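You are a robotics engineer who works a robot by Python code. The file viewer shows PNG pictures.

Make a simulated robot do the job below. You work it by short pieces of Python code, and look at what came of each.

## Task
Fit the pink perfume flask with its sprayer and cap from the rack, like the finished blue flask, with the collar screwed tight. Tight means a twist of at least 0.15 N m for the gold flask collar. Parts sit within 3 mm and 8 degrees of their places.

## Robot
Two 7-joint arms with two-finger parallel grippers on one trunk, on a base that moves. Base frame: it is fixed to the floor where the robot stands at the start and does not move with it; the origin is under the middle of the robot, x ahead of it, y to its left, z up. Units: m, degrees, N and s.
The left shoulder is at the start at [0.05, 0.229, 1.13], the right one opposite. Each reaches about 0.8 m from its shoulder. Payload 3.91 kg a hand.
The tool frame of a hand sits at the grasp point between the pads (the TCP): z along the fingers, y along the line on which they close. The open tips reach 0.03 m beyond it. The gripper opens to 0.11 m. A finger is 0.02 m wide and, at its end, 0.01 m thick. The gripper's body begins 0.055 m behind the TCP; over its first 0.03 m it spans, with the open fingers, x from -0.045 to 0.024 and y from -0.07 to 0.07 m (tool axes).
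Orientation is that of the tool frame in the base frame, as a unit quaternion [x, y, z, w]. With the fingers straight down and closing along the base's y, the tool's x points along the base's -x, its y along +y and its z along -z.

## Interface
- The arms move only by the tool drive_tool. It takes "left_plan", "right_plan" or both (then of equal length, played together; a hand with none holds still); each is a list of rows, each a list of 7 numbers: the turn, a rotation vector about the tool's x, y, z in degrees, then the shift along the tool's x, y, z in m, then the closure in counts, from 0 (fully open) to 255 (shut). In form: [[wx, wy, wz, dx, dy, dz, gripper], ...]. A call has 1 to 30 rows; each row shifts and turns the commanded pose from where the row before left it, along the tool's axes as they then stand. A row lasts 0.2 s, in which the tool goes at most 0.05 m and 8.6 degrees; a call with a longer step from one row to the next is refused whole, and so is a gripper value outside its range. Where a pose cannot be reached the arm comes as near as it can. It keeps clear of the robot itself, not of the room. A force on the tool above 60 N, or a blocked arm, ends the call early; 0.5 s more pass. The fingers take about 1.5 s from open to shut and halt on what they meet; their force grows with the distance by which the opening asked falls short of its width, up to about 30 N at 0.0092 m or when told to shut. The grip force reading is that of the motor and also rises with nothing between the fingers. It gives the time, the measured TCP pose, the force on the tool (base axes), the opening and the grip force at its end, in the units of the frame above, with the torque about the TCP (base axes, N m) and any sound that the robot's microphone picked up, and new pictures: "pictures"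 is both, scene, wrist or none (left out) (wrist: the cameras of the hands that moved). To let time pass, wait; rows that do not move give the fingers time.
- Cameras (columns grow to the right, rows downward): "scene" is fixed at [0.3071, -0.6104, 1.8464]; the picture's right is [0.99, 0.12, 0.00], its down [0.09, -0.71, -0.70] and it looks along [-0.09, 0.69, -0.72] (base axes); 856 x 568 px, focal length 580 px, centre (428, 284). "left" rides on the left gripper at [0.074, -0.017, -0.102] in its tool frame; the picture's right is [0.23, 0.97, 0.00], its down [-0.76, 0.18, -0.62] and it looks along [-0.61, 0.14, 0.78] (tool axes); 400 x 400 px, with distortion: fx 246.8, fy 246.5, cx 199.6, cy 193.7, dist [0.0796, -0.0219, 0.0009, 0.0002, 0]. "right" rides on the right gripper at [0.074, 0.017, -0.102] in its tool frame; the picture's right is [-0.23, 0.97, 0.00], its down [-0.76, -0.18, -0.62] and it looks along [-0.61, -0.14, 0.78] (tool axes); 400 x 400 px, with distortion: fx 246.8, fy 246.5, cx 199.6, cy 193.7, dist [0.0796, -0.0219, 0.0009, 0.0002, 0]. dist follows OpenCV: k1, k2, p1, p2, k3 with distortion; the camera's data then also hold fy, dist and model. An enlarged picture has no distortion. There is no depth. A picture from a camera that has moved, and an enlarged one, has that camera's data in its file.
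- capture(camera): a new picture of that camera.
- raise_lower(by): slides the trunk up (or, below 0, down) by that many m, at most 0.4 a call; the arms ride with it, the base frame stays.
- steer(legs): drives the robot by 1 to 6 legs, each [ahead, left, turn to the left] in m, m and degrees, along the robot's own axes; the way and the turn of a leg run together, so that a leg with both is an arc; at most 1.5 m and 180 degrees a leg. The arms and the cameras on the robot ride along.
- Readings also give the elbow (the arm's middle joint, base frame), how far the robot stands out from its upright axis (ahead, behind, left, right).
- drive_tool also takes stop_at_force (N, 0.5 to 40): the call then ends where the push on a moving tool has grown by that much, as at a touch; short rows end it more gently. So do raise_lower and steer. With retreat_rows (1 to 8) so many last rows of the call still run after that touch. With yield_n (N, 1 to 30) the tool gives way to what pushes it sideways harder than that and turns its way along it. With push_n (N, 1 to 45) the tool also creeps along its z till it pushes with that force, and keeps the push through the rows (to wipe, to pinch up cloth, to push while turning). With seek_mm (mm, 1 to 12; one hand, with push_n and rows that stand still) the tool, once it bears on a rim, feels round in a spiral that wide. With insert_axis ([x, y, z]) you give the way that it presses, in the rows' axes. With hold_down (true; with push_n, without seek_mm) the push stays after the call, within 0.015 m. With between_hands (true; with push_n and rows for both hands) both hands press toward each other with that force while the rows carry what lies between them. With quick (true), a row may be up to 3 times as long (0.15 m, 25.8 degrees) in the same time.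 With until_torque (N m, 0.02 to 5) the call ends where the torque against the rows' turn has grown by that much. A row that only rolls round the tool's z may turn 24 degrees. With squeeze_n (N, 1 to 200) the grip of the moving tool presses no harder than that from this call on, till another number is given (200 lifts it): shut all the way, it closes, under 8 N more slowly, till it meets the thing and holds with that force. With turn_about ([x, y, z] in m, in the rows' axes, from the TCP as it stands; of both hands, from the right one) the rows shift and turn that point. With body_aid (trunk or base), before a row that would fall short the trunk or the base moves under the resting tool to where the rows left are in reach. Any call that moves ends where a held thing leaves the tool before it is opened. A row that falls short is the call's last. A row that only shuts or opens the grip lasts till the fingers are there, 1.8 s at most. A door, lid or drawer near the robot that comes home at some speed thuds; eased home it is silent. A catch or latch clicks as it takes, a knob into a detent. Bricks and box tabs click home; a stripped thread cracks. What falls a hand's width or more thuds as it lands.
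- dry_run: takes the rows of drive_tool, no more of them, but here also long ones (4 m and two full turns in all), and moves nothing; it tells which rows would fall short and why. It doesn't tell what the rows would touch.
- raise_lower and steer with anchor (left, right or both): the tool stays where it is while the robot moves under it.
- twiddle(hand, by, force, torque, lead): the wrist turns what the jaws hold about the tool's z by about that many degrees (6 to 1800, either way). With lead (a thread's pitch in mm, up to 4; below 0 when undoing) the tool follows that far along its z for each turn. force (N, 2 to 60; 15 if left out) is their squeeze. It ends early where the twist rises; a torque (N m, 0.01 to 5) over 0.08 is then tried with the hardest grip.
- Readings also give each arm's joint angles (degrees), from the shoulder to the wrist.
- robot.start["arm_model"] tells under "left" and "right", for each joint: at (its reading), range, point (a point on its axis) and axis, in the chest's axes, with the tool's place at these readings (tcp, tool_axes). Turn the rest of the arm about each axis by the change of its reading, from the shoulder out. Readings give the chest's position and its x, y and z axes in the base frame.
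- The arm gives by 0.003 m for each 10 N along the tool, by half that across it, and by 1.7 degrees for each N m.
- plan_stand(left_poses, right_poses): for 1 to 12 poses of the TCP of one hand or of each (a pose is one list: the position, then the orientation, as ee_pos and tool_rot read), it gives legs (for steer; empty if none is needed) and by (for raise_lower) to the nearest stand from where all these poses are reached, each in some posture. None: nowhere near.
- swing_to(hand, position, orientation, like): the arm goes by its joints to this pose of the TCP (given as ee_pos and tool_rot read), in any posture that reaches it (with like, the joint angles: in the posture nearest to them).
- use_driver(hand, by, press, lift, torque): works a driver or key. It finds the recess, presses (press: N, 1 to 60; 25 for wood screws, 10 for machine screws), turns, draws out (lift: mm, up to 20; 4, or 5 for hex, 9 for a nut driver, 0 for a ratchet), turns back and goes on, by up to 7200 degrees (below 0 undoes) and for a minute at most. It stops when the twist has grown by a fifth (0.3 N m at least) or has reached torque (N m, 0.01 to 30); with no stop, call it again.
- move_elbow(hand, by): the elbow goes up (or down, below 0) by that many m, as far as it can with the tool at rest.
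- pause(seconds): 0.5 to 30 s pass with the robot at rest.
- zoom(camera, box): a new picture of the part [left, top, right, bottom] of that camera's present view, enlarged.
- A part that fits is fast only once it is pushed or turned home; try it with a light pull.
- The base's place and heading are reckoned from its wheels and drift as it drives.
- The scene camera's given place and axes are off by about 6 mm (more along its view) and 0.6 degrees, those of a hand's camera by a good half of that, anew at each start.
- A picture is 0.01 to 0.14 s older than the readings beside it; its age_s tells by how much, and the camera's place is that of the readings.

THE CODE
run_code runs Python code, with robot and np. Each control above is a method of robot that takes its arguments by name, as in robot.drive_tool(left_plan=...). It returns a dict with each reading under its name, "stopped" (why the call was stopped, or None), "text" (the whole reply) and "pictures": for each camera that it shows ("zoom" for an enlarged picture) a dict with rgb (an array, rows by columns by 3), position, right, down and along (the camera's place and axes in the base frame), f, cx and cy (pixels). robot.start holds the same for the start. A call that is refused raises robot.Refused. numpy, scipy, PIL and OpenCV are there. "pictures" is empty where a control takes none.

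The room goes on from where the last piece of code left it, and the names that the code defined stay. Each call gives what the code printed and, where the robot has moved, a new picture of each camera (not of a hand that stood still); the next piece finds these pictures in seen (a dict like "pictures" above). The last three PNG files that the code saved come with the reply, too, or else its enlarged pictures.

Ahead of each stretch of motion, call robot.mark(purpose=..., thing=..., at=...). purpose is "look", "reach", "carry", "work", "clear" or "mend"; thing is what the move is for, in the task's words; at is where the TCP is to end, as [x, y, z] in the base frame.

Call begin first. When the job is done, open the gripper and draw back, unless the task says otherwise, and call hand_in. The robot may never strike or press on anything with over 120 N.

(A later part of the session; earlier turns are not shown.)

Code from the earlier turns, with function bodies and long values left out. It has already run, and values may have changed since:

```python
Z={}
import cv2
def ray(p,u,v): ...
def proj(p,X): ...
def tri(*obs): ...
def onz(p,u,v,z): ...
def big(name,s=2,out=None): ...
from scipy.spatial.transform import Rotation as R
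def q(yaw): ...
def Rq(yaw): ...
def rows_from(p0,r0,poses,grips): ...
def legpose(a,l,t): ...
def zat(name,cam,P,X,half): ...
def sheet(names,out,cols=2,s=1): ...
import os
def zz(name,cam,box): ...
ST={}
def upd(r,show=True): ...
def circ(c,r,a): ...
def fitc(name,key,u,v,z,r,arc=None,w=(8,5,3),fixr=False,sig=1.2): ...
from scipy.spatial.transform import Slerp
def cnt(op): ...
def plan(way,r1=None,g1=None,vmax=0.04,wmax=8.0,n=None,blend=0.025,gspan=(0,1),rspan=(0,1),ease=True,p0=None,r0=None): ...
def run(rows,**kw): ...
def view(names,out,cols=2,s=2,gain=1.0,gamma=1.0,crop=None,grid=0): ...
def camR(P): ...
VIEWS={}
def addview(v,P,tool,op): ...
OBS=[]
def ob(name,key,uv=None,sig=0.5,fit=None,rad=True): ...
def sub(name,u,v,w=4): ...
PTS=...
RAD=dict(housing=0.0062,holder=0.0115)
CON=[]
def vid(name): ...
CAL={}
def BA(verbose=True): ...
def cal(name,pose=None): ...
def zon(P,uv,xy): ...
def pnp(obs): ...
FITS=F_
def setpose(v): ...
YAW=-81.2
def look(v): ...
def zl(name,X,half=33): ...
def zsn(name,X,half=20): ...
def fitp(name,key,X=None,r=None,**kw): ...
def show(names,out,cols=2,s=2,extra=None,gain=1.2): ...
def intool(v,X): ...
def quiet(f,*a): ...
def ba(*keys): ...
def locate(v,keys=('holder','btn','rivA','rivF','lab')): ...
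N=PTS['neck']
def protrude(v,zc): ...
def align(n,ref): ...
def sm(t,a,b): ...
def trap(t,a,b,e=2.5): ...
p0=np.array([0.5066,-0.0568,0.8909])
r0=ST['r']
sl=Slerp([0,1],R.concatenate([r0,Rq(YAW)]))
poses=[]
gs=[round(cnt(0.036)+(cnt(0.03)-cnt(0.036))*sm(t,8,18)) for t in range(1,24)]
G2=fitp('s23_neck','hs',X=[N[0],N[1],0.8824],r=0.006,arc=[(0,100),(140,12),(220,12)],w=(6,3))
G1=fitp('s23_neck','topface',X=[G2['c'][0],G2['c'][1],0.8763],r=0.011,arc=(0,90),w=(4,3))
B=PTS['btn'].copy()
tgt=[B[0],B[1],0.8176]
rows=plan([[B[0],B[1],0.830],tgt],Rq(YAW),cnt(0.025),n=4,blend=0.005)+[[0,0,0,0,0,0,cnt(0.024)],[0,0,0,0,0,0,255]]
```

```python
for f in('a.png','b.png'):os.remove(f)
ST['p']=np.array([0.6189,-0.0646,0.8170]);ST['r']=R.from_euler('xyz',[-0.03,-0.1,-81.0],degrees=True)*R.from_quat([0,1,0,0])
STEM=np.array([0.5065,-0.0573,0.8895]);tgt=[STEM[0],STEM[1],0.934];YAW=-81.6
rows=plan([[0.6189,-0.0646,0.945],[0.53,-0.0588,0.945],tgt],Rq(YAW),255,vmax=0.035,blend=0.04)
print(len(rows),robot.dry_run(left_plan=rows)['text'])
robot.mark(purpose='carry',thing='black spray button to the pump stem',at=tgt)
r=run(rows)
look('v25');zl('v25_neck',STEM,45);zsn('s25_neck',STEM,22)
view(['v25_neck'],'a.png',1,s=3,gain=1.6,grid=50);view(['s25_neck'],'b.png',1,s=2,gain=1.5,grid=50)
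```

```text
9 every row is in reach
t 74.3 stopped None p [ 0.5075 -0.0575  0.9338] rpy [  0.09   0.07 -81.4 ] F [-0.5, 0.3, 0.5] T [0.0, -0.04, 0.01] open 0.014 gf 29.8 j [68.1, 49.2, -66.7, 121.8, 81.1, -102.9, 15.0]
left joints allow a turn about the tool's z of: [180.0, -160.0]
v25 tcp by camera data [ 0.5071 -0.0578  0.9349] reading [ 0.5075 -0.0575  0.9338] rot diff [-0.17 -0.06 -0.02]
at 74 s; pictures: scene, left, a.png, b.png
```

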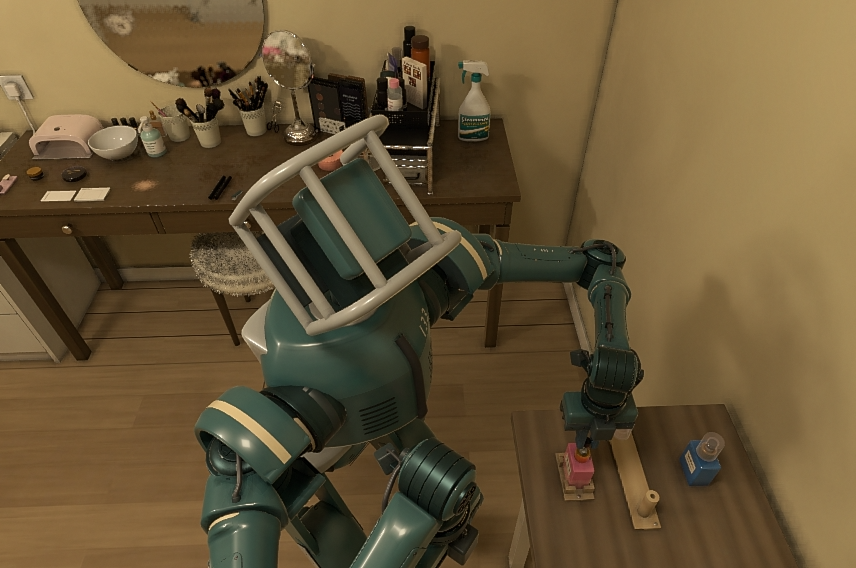

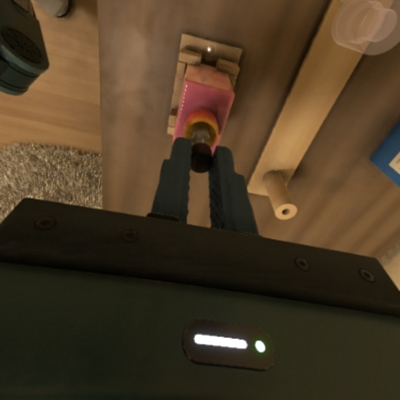

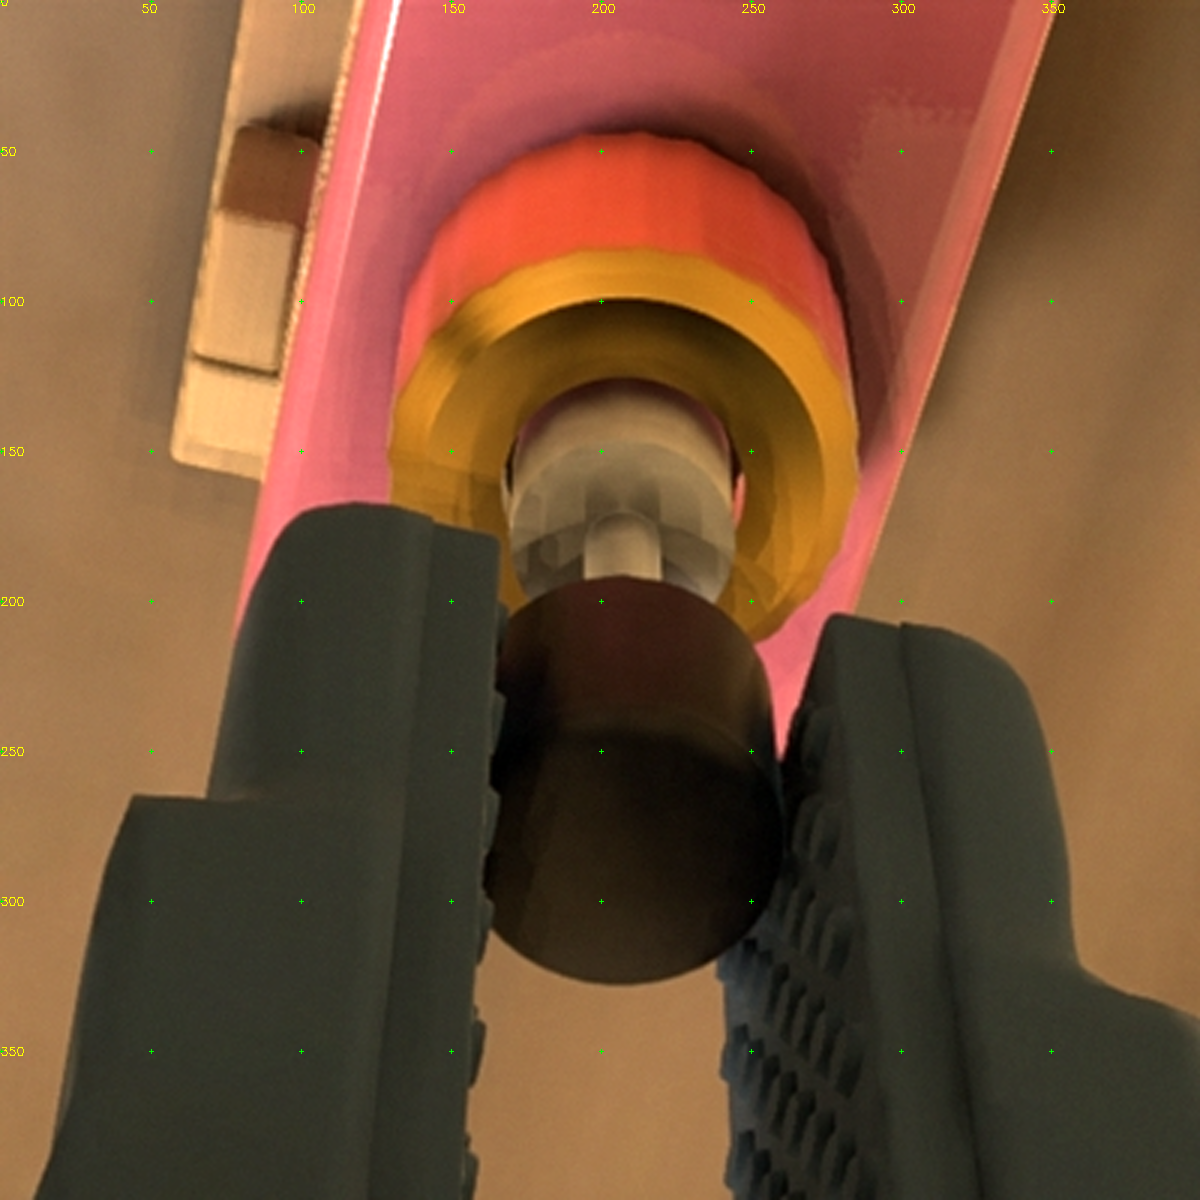

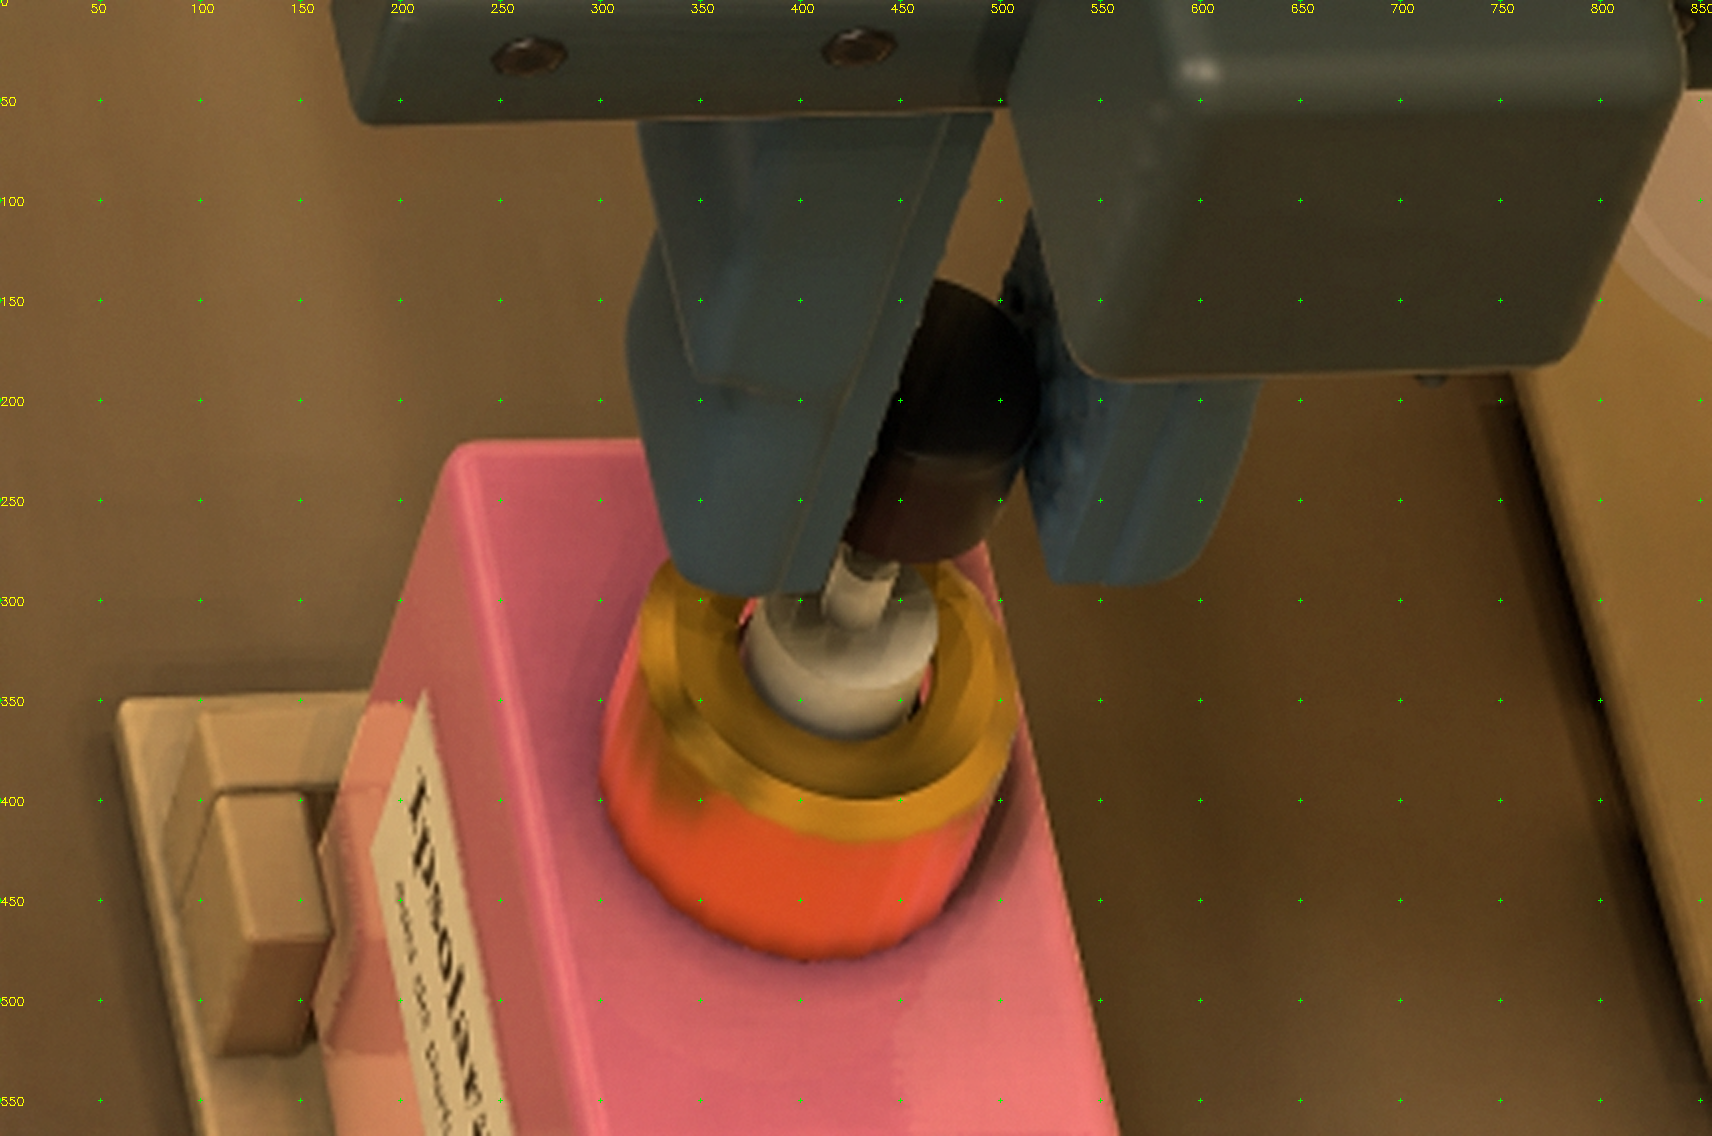

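```python
PTS['ctop']=np.array([0.5065,-0.0574,0.8763]);RAD['ctop']=0.011
CON.append(lambda X:[(X['ctop'][2]-X['housing2'][2]+0.0061)/0.0003])
fitp('v25_neck','ctop',arc=(0,100),w=(8,4,3));fitp('s25_neck','ctop',arc=(0,80),w=(4,3));ob('v25_neck','ctop');ob('s25_neck','ctop');ob('s23_neck','ctop',fit='topface')
locate('v25',('holder','captop'))
p,rr=CAL['T']['v25'];Bb=p+rr.apply([0,0,0.0322])
fitp('v25_neck','@bb',X=Bb,r=0.0075,arc=(5,60),w=(8,4,3),fixr=True);fitp('s25_neck','@bb',X=Bb,r=0.0075,arc=(0,50),w=(8,4,3),fixr=True)
fitp('v25_neck','@bt',X=Bb+[0,0,0.0124],r=0.00735,arc=(180,60),w=(8,4,3),fixr=True)
PTS['@bb']=np.array([0,0,0.0322]);ob('v25_neck','@bb',sig=0.7,rad=False);ob('s25_neck','@bb',sig=0.7,rad=False)
ob('s25_neck','F-+',(527,291),1.5);ob('s25_neck','F--',(410,296),1.5)
VIEWS.pop('v24')
ba('v25','@bb','ctop');p,rr=CAL['T']['v25'];Bb=p+rr.apply(PTS['@bb']);print('button bottom',Bb,'minus collar axis',Bb-PTS['ctop'])
G2=fitp('s25_neck','hs',X=[*PTS['ctop'][:2],0.8824],r=0.006,arc=(0,90),w=(3,2));G3=fitp('v25_neck','hs',X=[*PTS['ctop'][:2],0.8824],r=0.006,arc=[(90,25),(-90,25)],w=(3,2))
print('button top (tool)',intool('v25',onz(cal('v25_neck'),*FITS['v25_neck','@bt']['uv'],Bb[2]+0.0124)))
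show(['v25_neck'],'a.png',1,gain=1.6);show(['s25_neck'],'b.png',1,s=1,gain=1.6)
```

```text
v25_neck ctop uv [207.2 163.7] c [ 0.5075 -0.0572  0.8763] d 22.03mm med res 0.02 65 67
s25_neck ctop uv [416.6 327.1] c [ 0.5065 -0.0575  0.8763] d 21.94mm med res 0.02 54 54
holder out of view
v25_captop captop uv [301.5 157.6] c [0.6037 0.0458 0.8287] d 35.93mm med res 0.03 26 67
v25_neck @bb uv [206.1 238.8] c [ 0.5071 -0.0569  0.9021] d 15.00mm med res 0.04 38 40
s25_neck @bb uv [447.2 231.6] c [ 0.506  -0.0572  0.9021] d 15.00mm med res 0.31 30 34
v25_neck @bt uv [206.7 282.8] c [ 0.5072 -0.0568  0.9145] d 14.70mm med res 0.01 39 40
cost 57.8 n 437 157
v25 [ 0.5064 -0.0578  0.934 ] [  0.14  -0.   -81.45]
ctop [ 0.5066 -0.0572  0.876 ] sd mm [0.22 0.25 0.39] d 21.99
@bb [ 0.0008 -0.0001  0.0322] sd mm [0.11 0.1  0.23] 
s9_collar F-- [-2.6 -0.1] None
s12_neck F++ [-2.4  1.7] None
button bottom [ 0.5062 -0.057   0.9018] minus collar axis [-0.0004  0.0002  0.0258]
s25_neck hs uv [425.2 304.6] c [ 0.5067 -0.0573  0.8824] d 12.00mm med res 0.20 55 60
v25_neck hs uv [207.  178.1] c [ 0.5064 -0.0568  0.8824] d 12.17mm med res 0.40 27 34
button top (tool) [ 0.0009 -0.      0.0198]
at 74 s; pictures: a.png, b.png
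```

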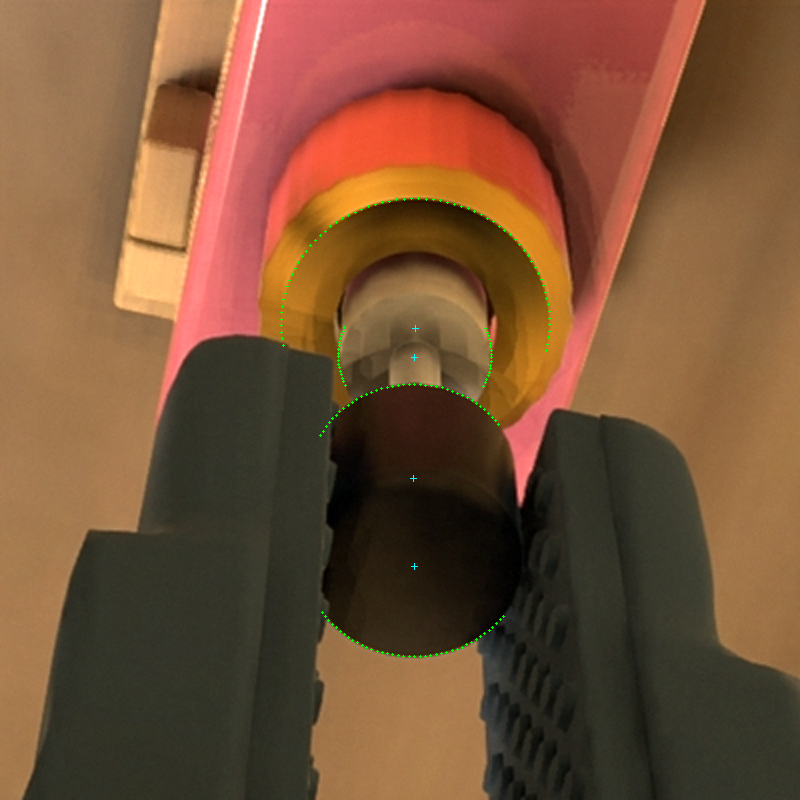

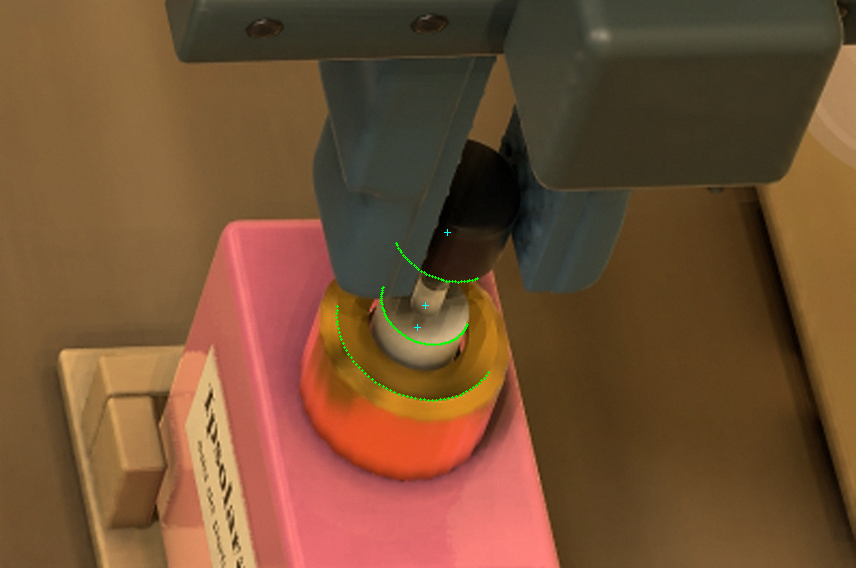

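```python
for f in('a.png','b.png'):os.remove(f)
setpose('v25');p=ST['p']+[0.0004,-0.0002,0]
poses=[([p[0],p[1],z],Rq(YAW)) for z in(0.931,0.927,0.924,0.922,0.920,0.9185,0.917,0.9155,0.914)]
robot.mark(purpose='carry',thing='black spray button onto the pump stem',at=[p[0],p[1],0.9157])
r=run(rows_from(ST['p'],ST['r'],poses,[255]*len(poses)),stop_at_force=4)
def btnpos(v):
    s='s'+v[1:];zl(v+'_neck',STEM,45);zsn(s+'_neck',STEM,22)
    p,rr=CAL['T'][v];Bb=p+rr.apply(PTS['@bb'])
    A=fitp(v+'_neck','ctop',arc=(0,60),w=(8,4,3),fixr=True);a=fitp(v+'_neck','bb',X=Bb,r=0.0075,arc=(5,50),w=(6,4,3),fixr=True);b=fitp(s+'_neck','bb',X=Bb,r=0.0075,arc=(15,35),w=(8,4,3),fixr=True)
    Pc=cal(v+'_neck');Pc['position']=Pc['position']+(PTS['ctop']-A['c'])
    X,e=tri((Pc,*a['uv']),(cal(s+'_neck'),*b['uv']));print('button bottom',X,e,'minus collar top',X-PTS['ctop'])
    show([v+'_neck'],'a.png',1,gain=1.6);show([s+'_neck'],'b.png',1,s=1,gain=1.6)
look('v26');btnpos('v26')
```

```text
t 76.2 stopped stopped in row 7 (left hand): the force on the tool changed by as much as was asked; the commanded pose now lies on the row's line, as far along as the tool got p [ 0.5069 -0.0578  0.9217] rpy [  0.09   0.07 -81.4 ] F [0.1, 0.6, -1.2] T [0.02, -0.01, -0.03] open 0.014 gf 30.1 j [66.6, 49.2, -67.6, 121.5, 79.3, -101.5, 14.5]
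left joints allow a turn about the tool's z of: [180.0, -160.0]
stopped in row 7 (left hand): the force on the tool changed by as much as was asked; the commanded pose now lies on the row's line, as far along as the tool got
v26 tcp by camera data [ 0.505  -0.058   0.9199] reading [ 0.5069 -0.0578  0.9217] rot diff [-0.08  0.05 -0.03]
v26_neck ctop uv [197.4 155.2] c [ 0.5058 -0.0571  0.876 ] d 22.00mm med res 0.00 40 40
v26_neck bb uv [197.5 194.4] c [ 0.5058 -0.0571  0.8886] d 15.00mm med res 0.16 28 34
s26_neck bb uv [430.9 285.6] c [ 0.5063 -0.0579  0.8886] d 15.00mm med res 0.24 21 24
button bottom [ 0.5066 -0.0575  0.8879] [0.0001, 0.0001] minus collar top [-0.0001 -0.0002  0.0119]
at 76 s; pictures: scene, left, a.png, b.png
```

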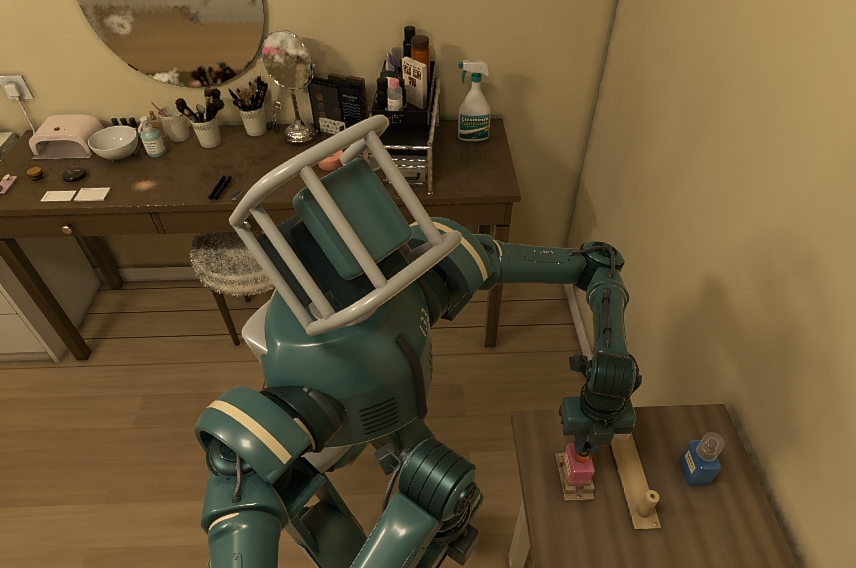

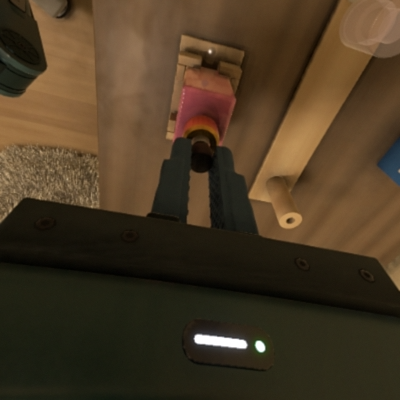

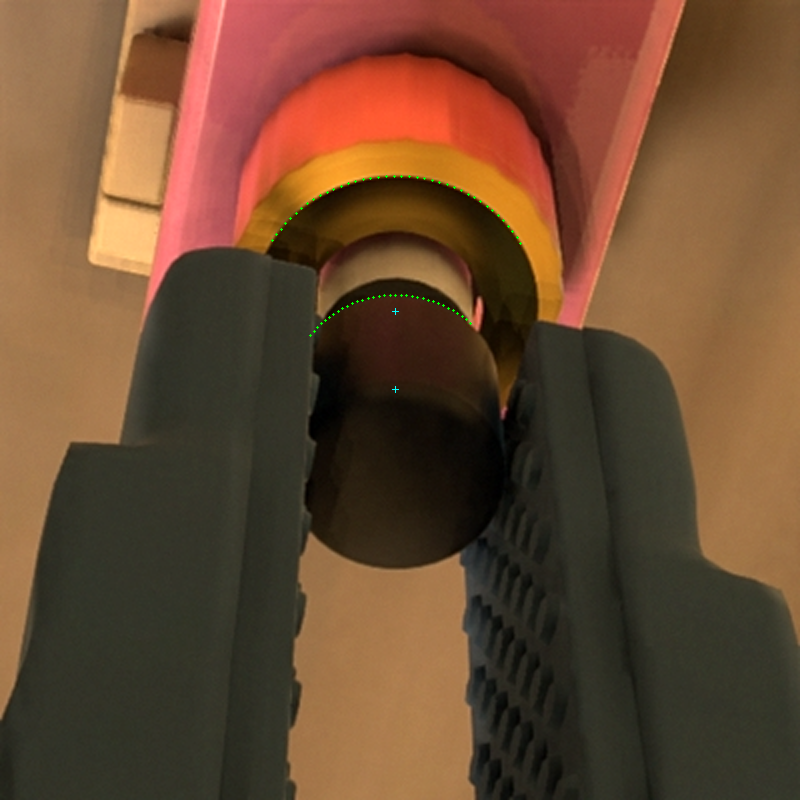

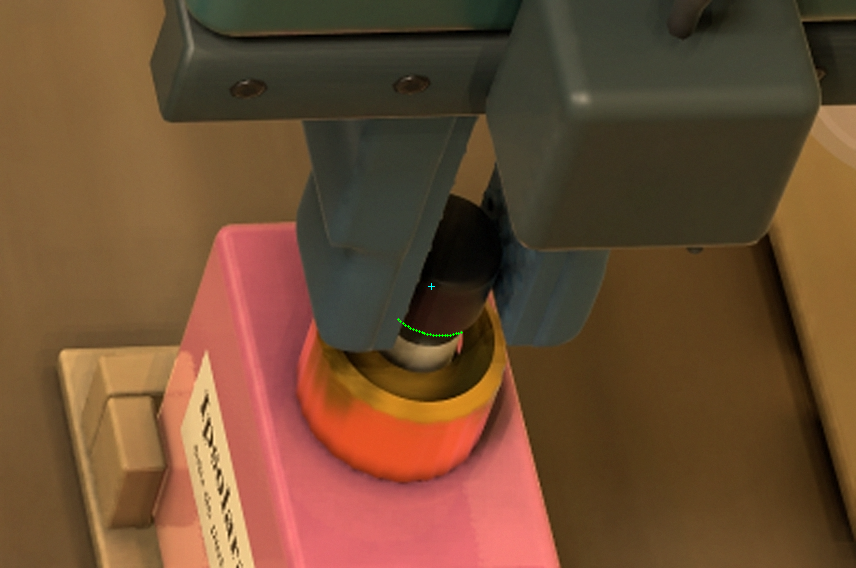

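```python
robot.mark(purpose='work',thing='press the spray button onto the stem',at=[0.5068,-0.058,0.9157])
r=run([[0,0,0,0,0,0,255]]*8,push_n=15)
look('v27');btnpos('v27')
```

```text
t 78.0 stopped None p [ 0.5061 -0.0589  0.916 ] rpy [  0.25   0.06 -81.4 ] F [-1.4, 2.2, 13.9] T [0.07, 0.02, 0.02] open 0.014 gf 29.5 j [65.9, 49.3, -67.9, 121.4, 78.3, -100.9, 14.2]
left joints allow a turn about the tool's z of: [180.0, -160.0]
heard: snap
v27 tcp by camera data [ 0.5055 -0.0584  0.9152] reading [ 0.5061 -0.0589  0.916 ] rot diff [-0.13  0.05 -0.09]
v27_neck ctop uv [192.7 152.9] c [ 0.5058 -0.0578  0.876 ] d 22.00mm med res 0.02 40 40
v27_neck bb uv [192.7 177.3] c [ 0.5057 -0.0579  0.8834] d 15.00mm med res 0.03 33 34
s27_neck bb uv [423.4 304.3] c [ 0.5062 -0.0579  0.8834] d 15.00mm med res 0.24 23 24
button bottom [ 0.5065 -0.0576  0.8829] [0.0002, 0.0002] minus collar top [-0.0001 -0.0003  0.0069]
at 78 s; pictures: scene, left, a.png, b.png
```

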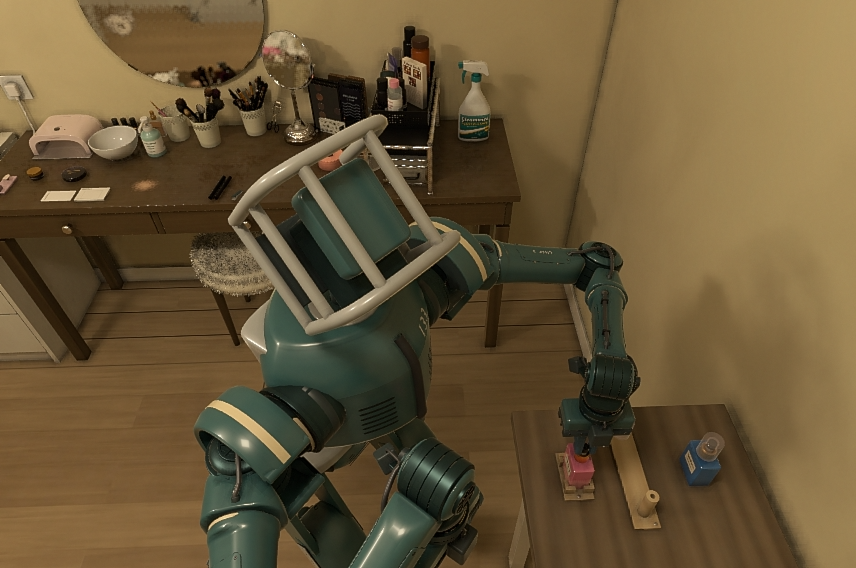

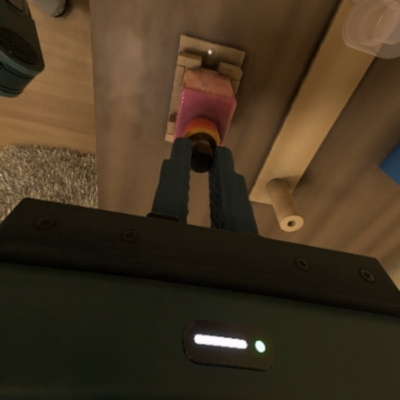

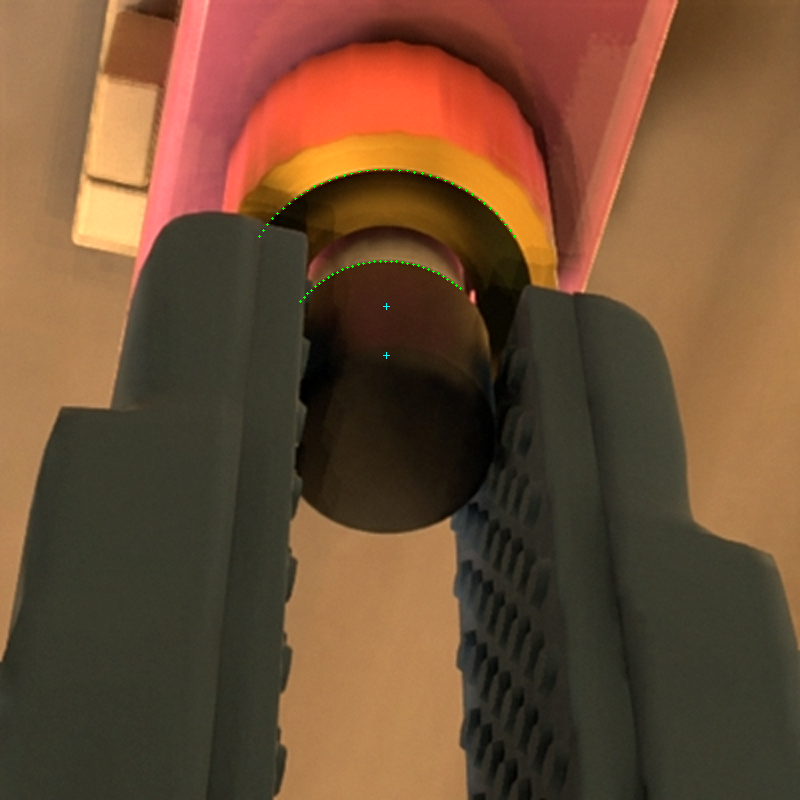

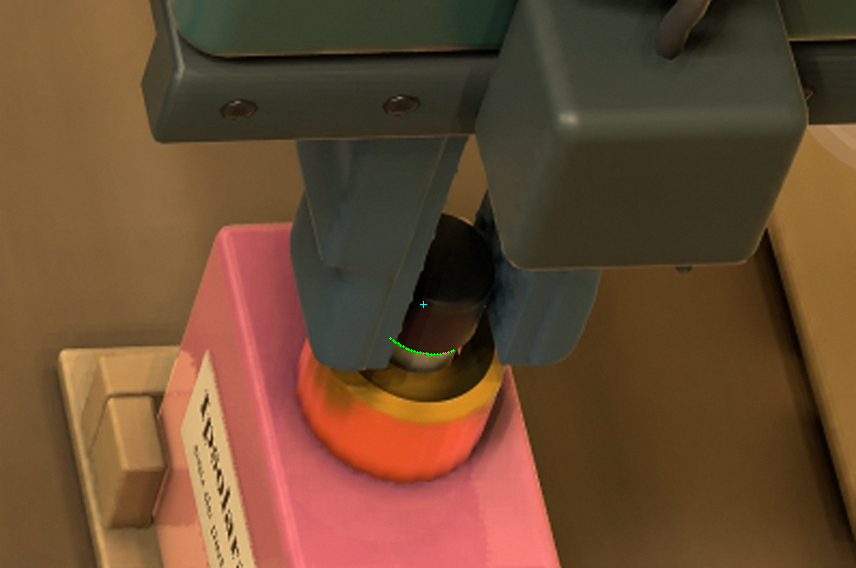

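```python
for f in('a.png','b.png'):os.remove(f)
robot.mark(purpose='clear',thing='black spray button',at=[0.506,-0.058,0.915])
r=run([[0,0,0,0,0,0,cnt(0.026)]])
K=PTS['captop'].copy();tgt=[K[0],K[1],0.834];YAW=-81.2
p0=ST['p'].copy()
rows=plan([[p0[0],p0[1],0.955],[K[0],K[1],0.935],tgt],Rq(YAW),cnt(0.054),vmax=0.035,blend=0.025,gspan=(0.05,0.55))
print(len(rows),robot.dry_run(left_plan=rows)['text'])
robot.mark(purpose='reach',thing='clear cap in the rack',at=tgt)
r=run(rows)
look('v28');zl('v28_cap',K-[0,0,0.015],65);zsn('s28_cap',K-[0,0,0.015],28);zsn('s28_neck',STEM-[0,0,0.01],22)
view(['v28_cap'],'a.png',1,s=2,gain=1.4,grid=50);view(['s28_cap','s28_neck'],'b.png',2,s=1,gain=1.4,grid=50)
```

```text
t 79.2 stopped None p [ 0.5073 -0.059   0.9157] rpy [  0.09   0.07 -81.4 ] F [-0.2, -0.6, 0.1] T [0.02, -0.01, -0.02] open 0.0263 gf 0.1 j [65.9, 49.3, -67.9, 121.3, 78.4, -100.9, 14.1]
left joints allow a turn about the tool's z of: [180.0, -160.0]
10 every row is in reach
t 81.6 stopped None p [0.6013 0.0458 0.8269] rpy [ -0.09  -0.07 -81.4 ] F [-0.3, -0.1, 0.2] T [-0.01, 0.02, 0.01] open 0.0537 gf 0.1 j [53.8, 64.2, -67.1, 106.9, 72.7, -84.6, -13.3]
left joints allow a turn about the tool's z of: [160.0, -190.0]
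v28 tcp by camera data [0.6024 0.0451 0.827 ] reading [0.6013 0.0458 0.8269] rot diff [-0.05 -0.07 -0.1 ]
at 82 s; pictures: scene, left, a.png, b.png
```

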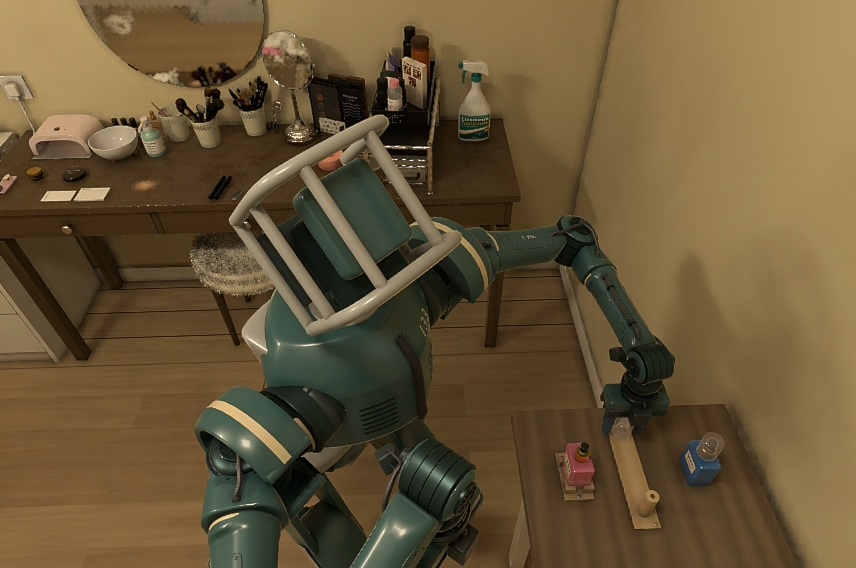

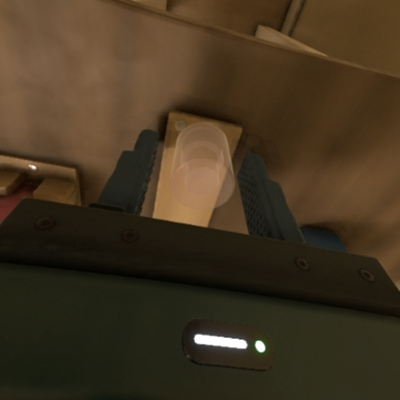

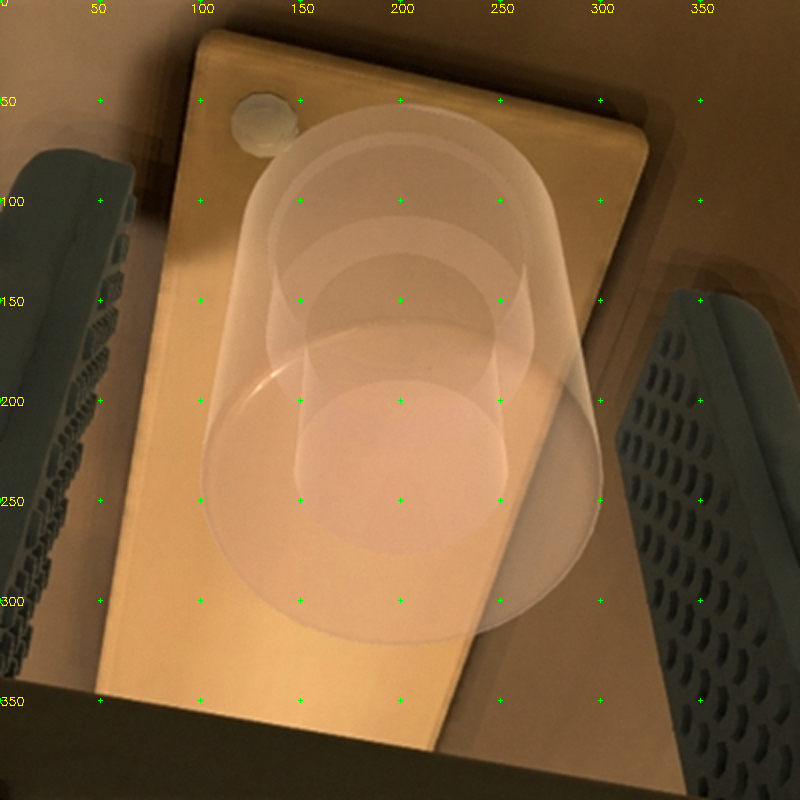

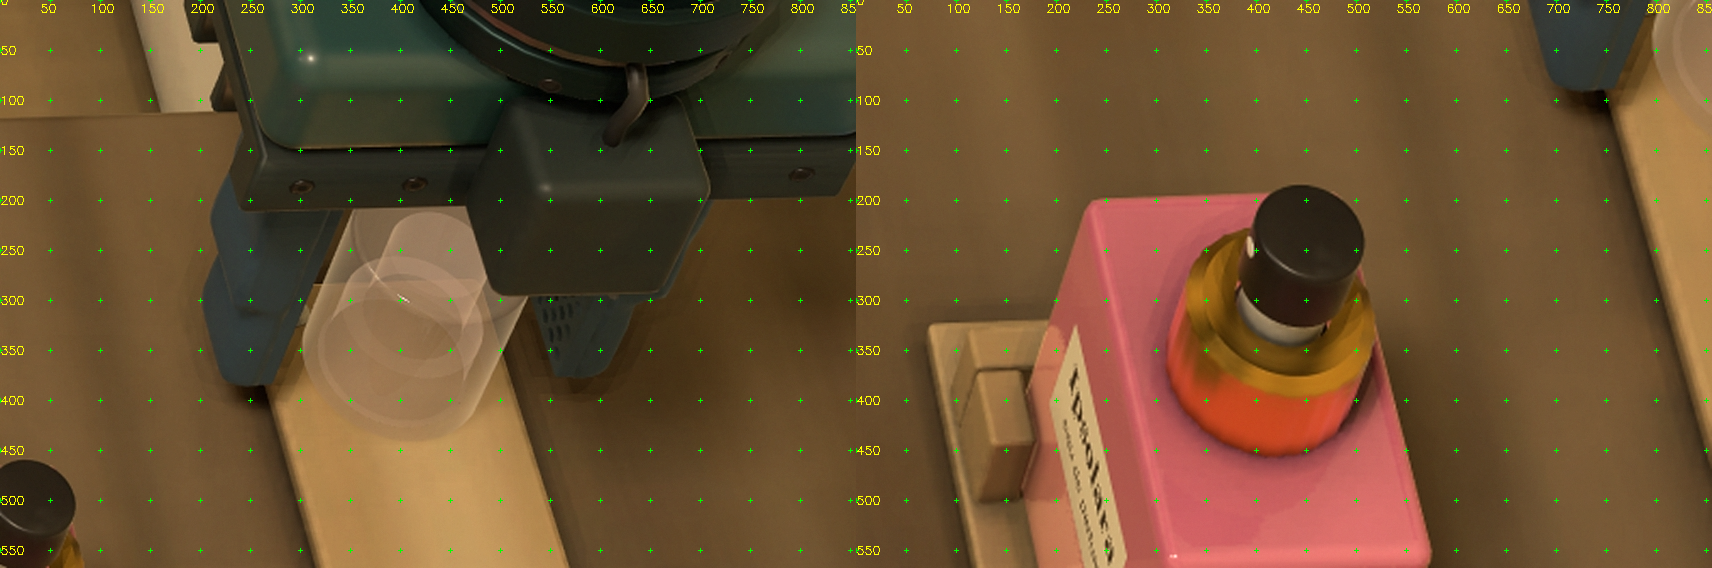

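```python
for v in('v26','v27'):VIEWS.pop(v,None)
fitp('v28_cap','captop',arc=(180,100),w=(8,4,3));ob('v28_cap','captop',sig=0.8)
ob('s28_cap','F-+',(556,376),2);ob('s28_cap','F--',(267,385),2)
ob('v28_cap','F+-',(67.5,81),1.2);ob('v28_cap','F++',(338,144),1.2)
ba('v28','captop');print('cap top in tool',intool('v28',PTS['captop']))
G1=fitp('s28_neck','ctop',arc=(0,80),w=(5,3));G2=fitp('s28_neck','btop',X=[*G1['c'][:2],0.8958],r=0.0074,arc=(180,90),w=(6,3))
print('button top',zon(cal('s28_neck'),G2['uv'],G1['c']),'over collar',zon(cal('s28_neck'),G2['uv'],G1['c'])[0]-G1['c'][2])
nz=onz(cal('s28_neck'),395,247,G2['c'][2]-0.0032);print('nozzle',np.degrees(np.arctan2(*(nz-G2['c'])[[1,0]]))%360,np.linalg.norm((nz-G2['c'])[:2]))
show(['v28_cap'],'a.png',1,gain=1.4);show(['s28_neck'],'b.png',1,s=2,gain=1.4)
```

```text
v28_cap captop uv [200.2 247.8] c [0.603  0.0453 0.8286] d 35.22mm med res 0.25 65 67
cost 65.7 n 460 163
v28 [0.6019 0.0451 0.8263] [ -0.05  -0.12 -81.46]
captop [0.6028 0.0456 0.8289] sd mm [0.24 0.24 0.34] d 35.01
s9_collar F-- [-2.8  0.4] None
s12_neck F++ [-2.7  1.5] None
s28_cap F-+ [-2.2 -0.5] None
s28_cap F-- [ 5.1 -2.3] None
cap top in tool [ 0.0004  0.001  -0.0026]
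s28_neck ctop uv [426.7 303.3] c [ 0.5062 -0.0576  0.8761] d 21.94mm med res 0.06 54 54
s28_neck btop uv [453.2 233.1] c [ 0.5063 -0.0577  0.8958] d 14.75mm med res 0.05 60 60
button top (np.float64(0.8956), 0.0001) over collar 0.01947382685127208
nozzle 189.44642968541362 0.007471152251819744
at 82 s; pictures: a.png, b.png
```

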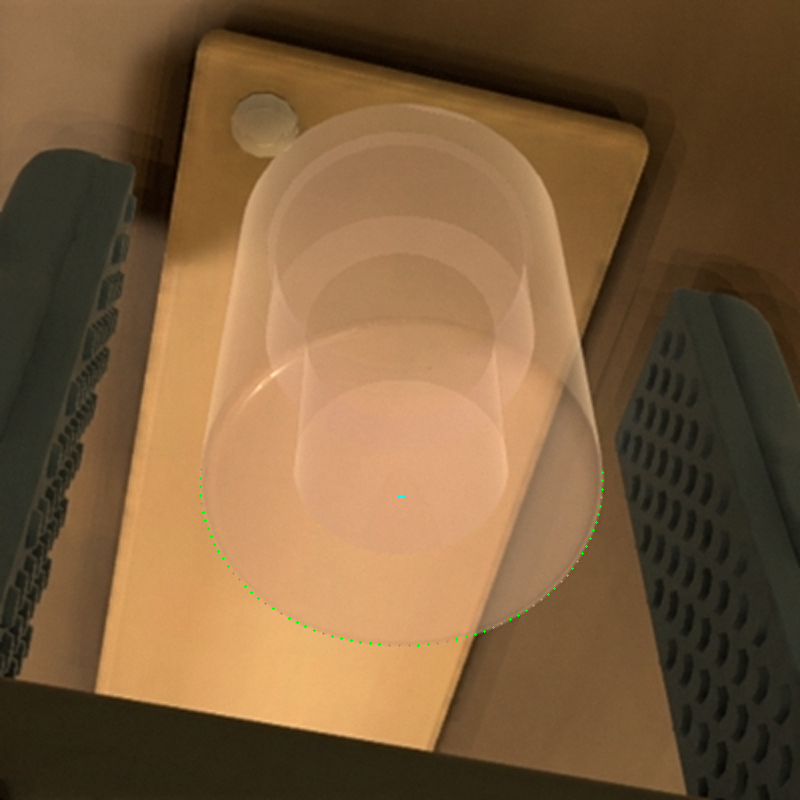

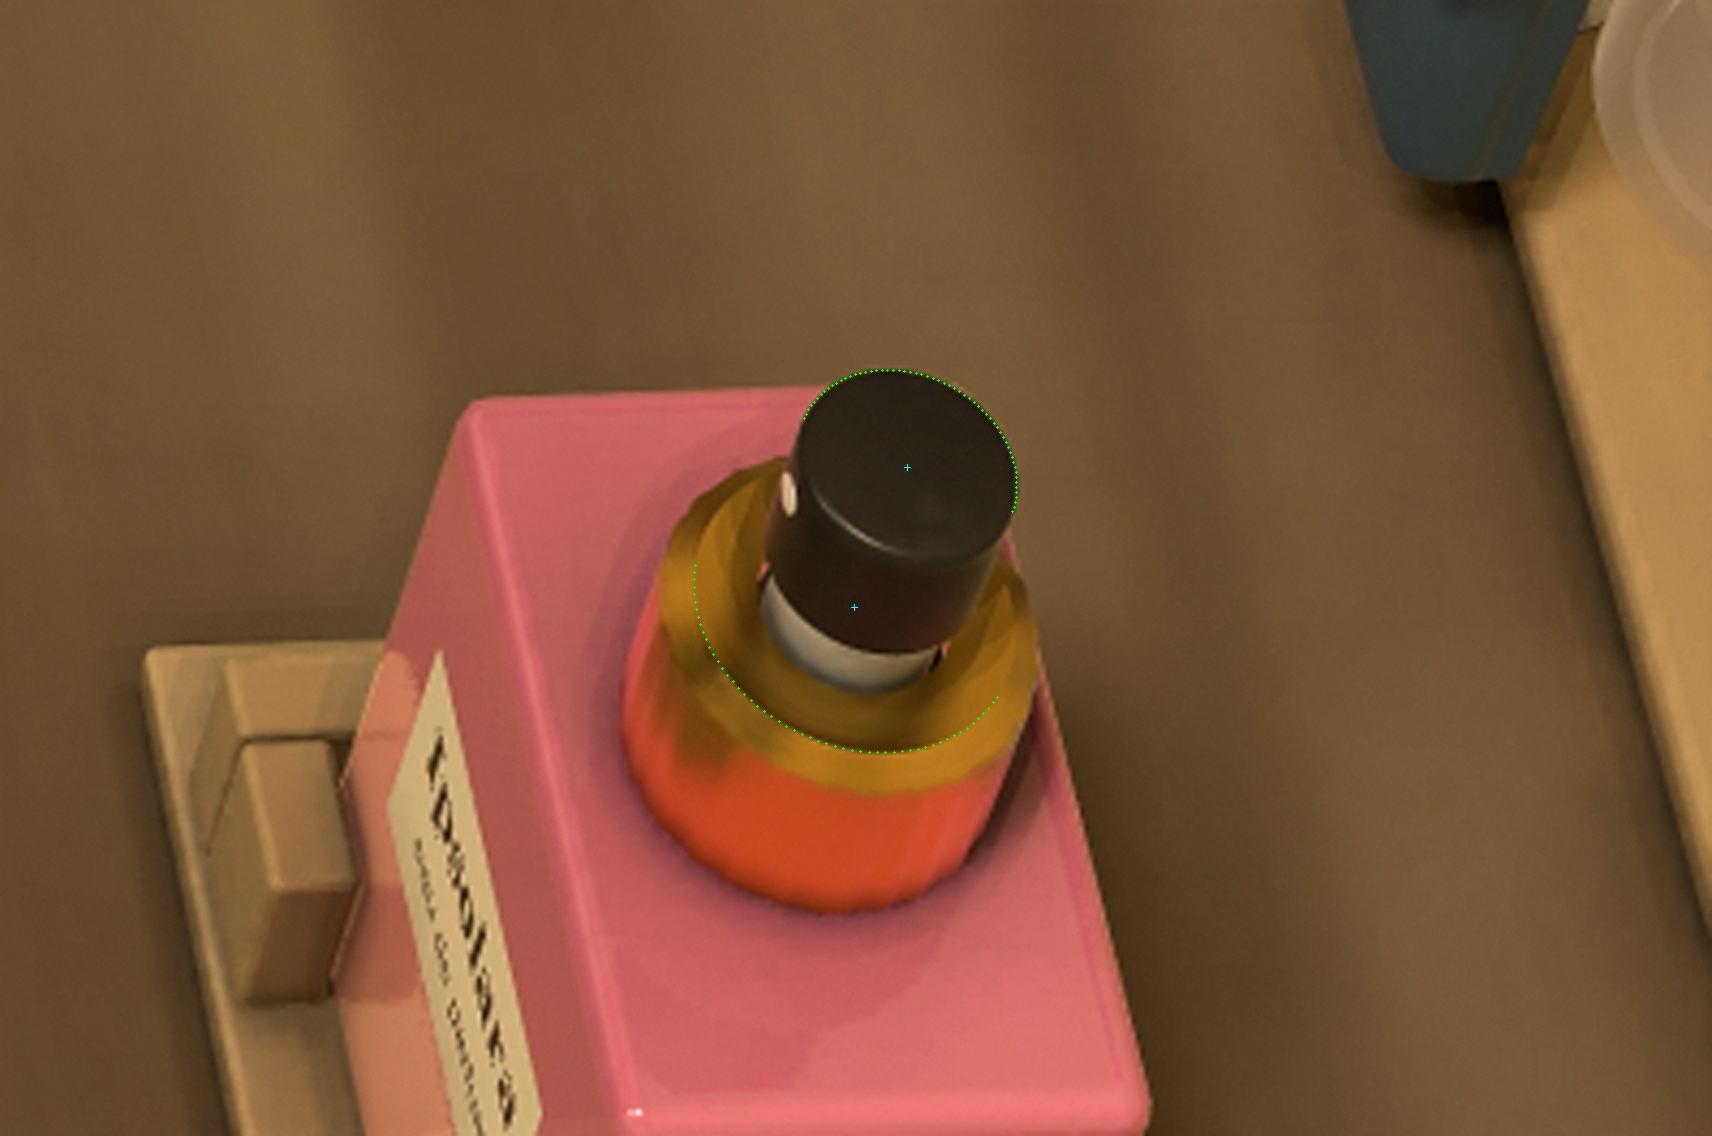

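```python
for f in('a.png','b.png'):os.remove(f)
OBS[:]=[o for o in OBS if o[0]!='s28_cap']
robot.mark(purpose='reach',thing='clear cap in the rack',at=[0.6028,0.0456,0.8265])
r=run([[0,0,0,0.0004,0.001,0,cnt(0.046)],[0,0,0,0,0,0,255]],squeeze_n=30)
assert 0.031<r['left_opening']<0.037
look('v29');zl('v29_cap',K-[0,0,0.015],65)
F=fitp('v29_cap','@ct',X=PTS['captop'],r=0.0175,arc=(180,70),w=(8,4,3),fixr=True);print('cap top in tool',intool('v29',F['c']))
VIEWS.pop('v29')
ST['p']=np.array([0.6028,0.0456,0.8263]);ST['r']=R.from_euler('xyz',[-0.03,-0.1,-81.3],degrees=True)*R.from_quat([0,1,0,0])
AX=np.array([0.5063,-0.0576]);tgt=[AX[0],AX[1],0.926]
rows=plan([[0.6028,0.0456,0.965],[AX[0],AX[1],0.965],tgt],Rq(YAW),255,vmax=0.03,blend=0.02)
pp=ST['p'].copy();rr=ST['r']
for w in rows: pp=pp+rr.apply(w[3:6]);rr=rr*R.from_rotvec(np.radians(w[:3]));print(pp.round(4),end=' ')
print(robot.dry_run(left_plan=rows)['text'])
```

```text
t 82.3 stopped None p [0.6028 0.0463 0.8274] rpy [ -0.09  -0.07 -81.4 ] F [-0.5, -0.8, 0.2] T [-0.02, -0.01, -0.03] open 0.0347 gf 30.0 j [53.8, 64.3, -67.0, 106.9, 72.9, -84.6, -13.6]
left joints allow a turn about the tool's z of: [160.0, -190.0]
v29 tcp by camera data [0.6022 0.0448 0.827 ] reading [0.6028 0.0463 0.8274] rot diff [-0.08 -0.01 -0.03]
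v29_cap @ct uv [197. 248.] c [0.6026 0.045  0.8289] d 35.00mm med res 0.24 45 47
cap top in tool [-0.0006  0.     -0.0017]
[0.6028 0.0456 0.8376] [0.6028 0.0456 0.8538] [0.6028 0.0456 0.8739] [0.6028 0.0456 0.8972] [0.6028 0.0456 0.9229] [0.6025 0.0453 0.9501] [0.5886 0.0304 0.965 ] [0.5694 0.0099 0.965 ] [ 0.5508 -0.01    0.965 ] [ 0.5332 -0.0288  0.965 ] [ 0.5173 -0.0458  0.9648] [ 0.5071 -0.0567  0.9533] [ 0.5063 -0.0576  0.9373] [ 0.5063 -0.0576  0.926 ] every row is in reach
at 82 s; pictures: scene, left, 222_zoom.png
```

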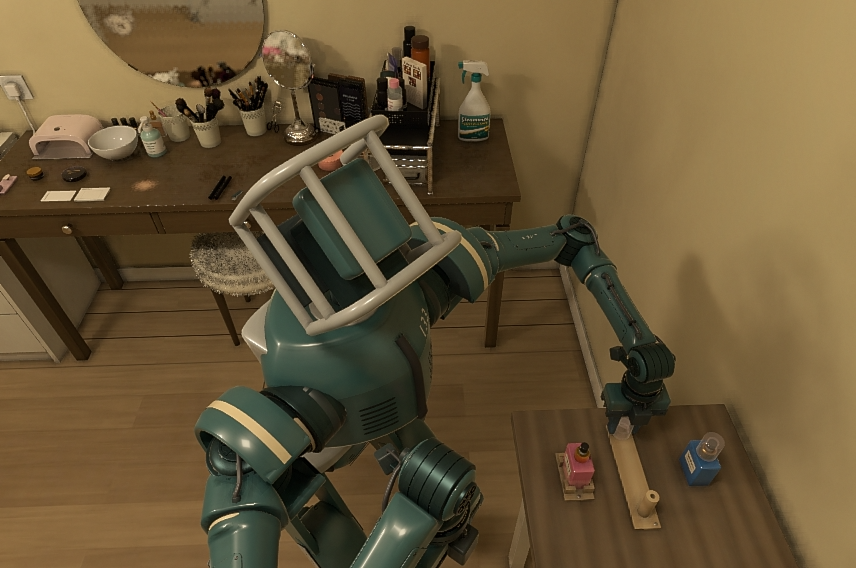

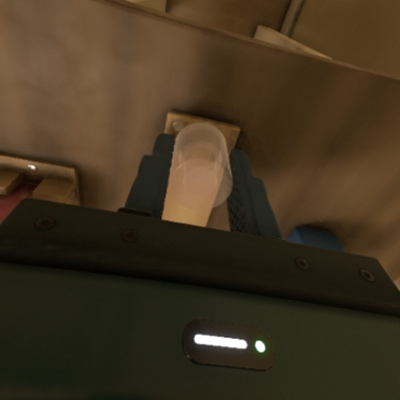

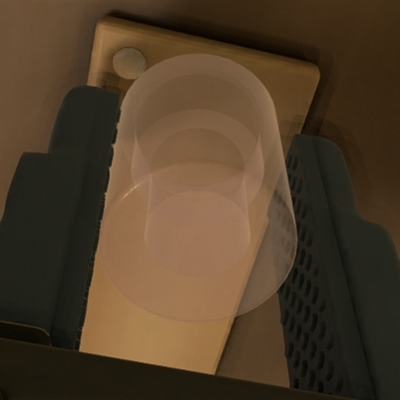

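```python
robot.mark(purpose='carry',thing='clear cap onto the pink flask',at=tgt)
r=run(rows)
look('v30');zl('v30_neck',[AX[0],AX[1],0.893],60);zsn('s30_neck',[AX[0],AX[1],0.89],25)
view(['v30_neck'],'a.png',1,s=3,gain=1.4,grid=50);view(['s30_neck'],'b.png',1,s=2,gain=1.4,grid=50)
```

```text
t 85.6 stopped None p [ 0.5075 -0.054   0.9278] rpy [ -0.09  -0.07 -81.4 ] F [-0.4, -0.1, -0.1] T [-0.04, -0.05, 0.03] open 0.0344 gf 29.7 j [70.4, 50.5, -70.0, 122.0, 82.0, -100.2, 14.8]
left joints allow a turn about the tool's z of: [180.0, -160.0]
v30 tcp by camera data [ 0.5065 -0.0566  0.9276] reading [ 0.5075 -0.054   0.9278] rot diff [-0.03 -0.02 -0.19]
at 86 s; pictures: scene, left, a.png, b.png
```

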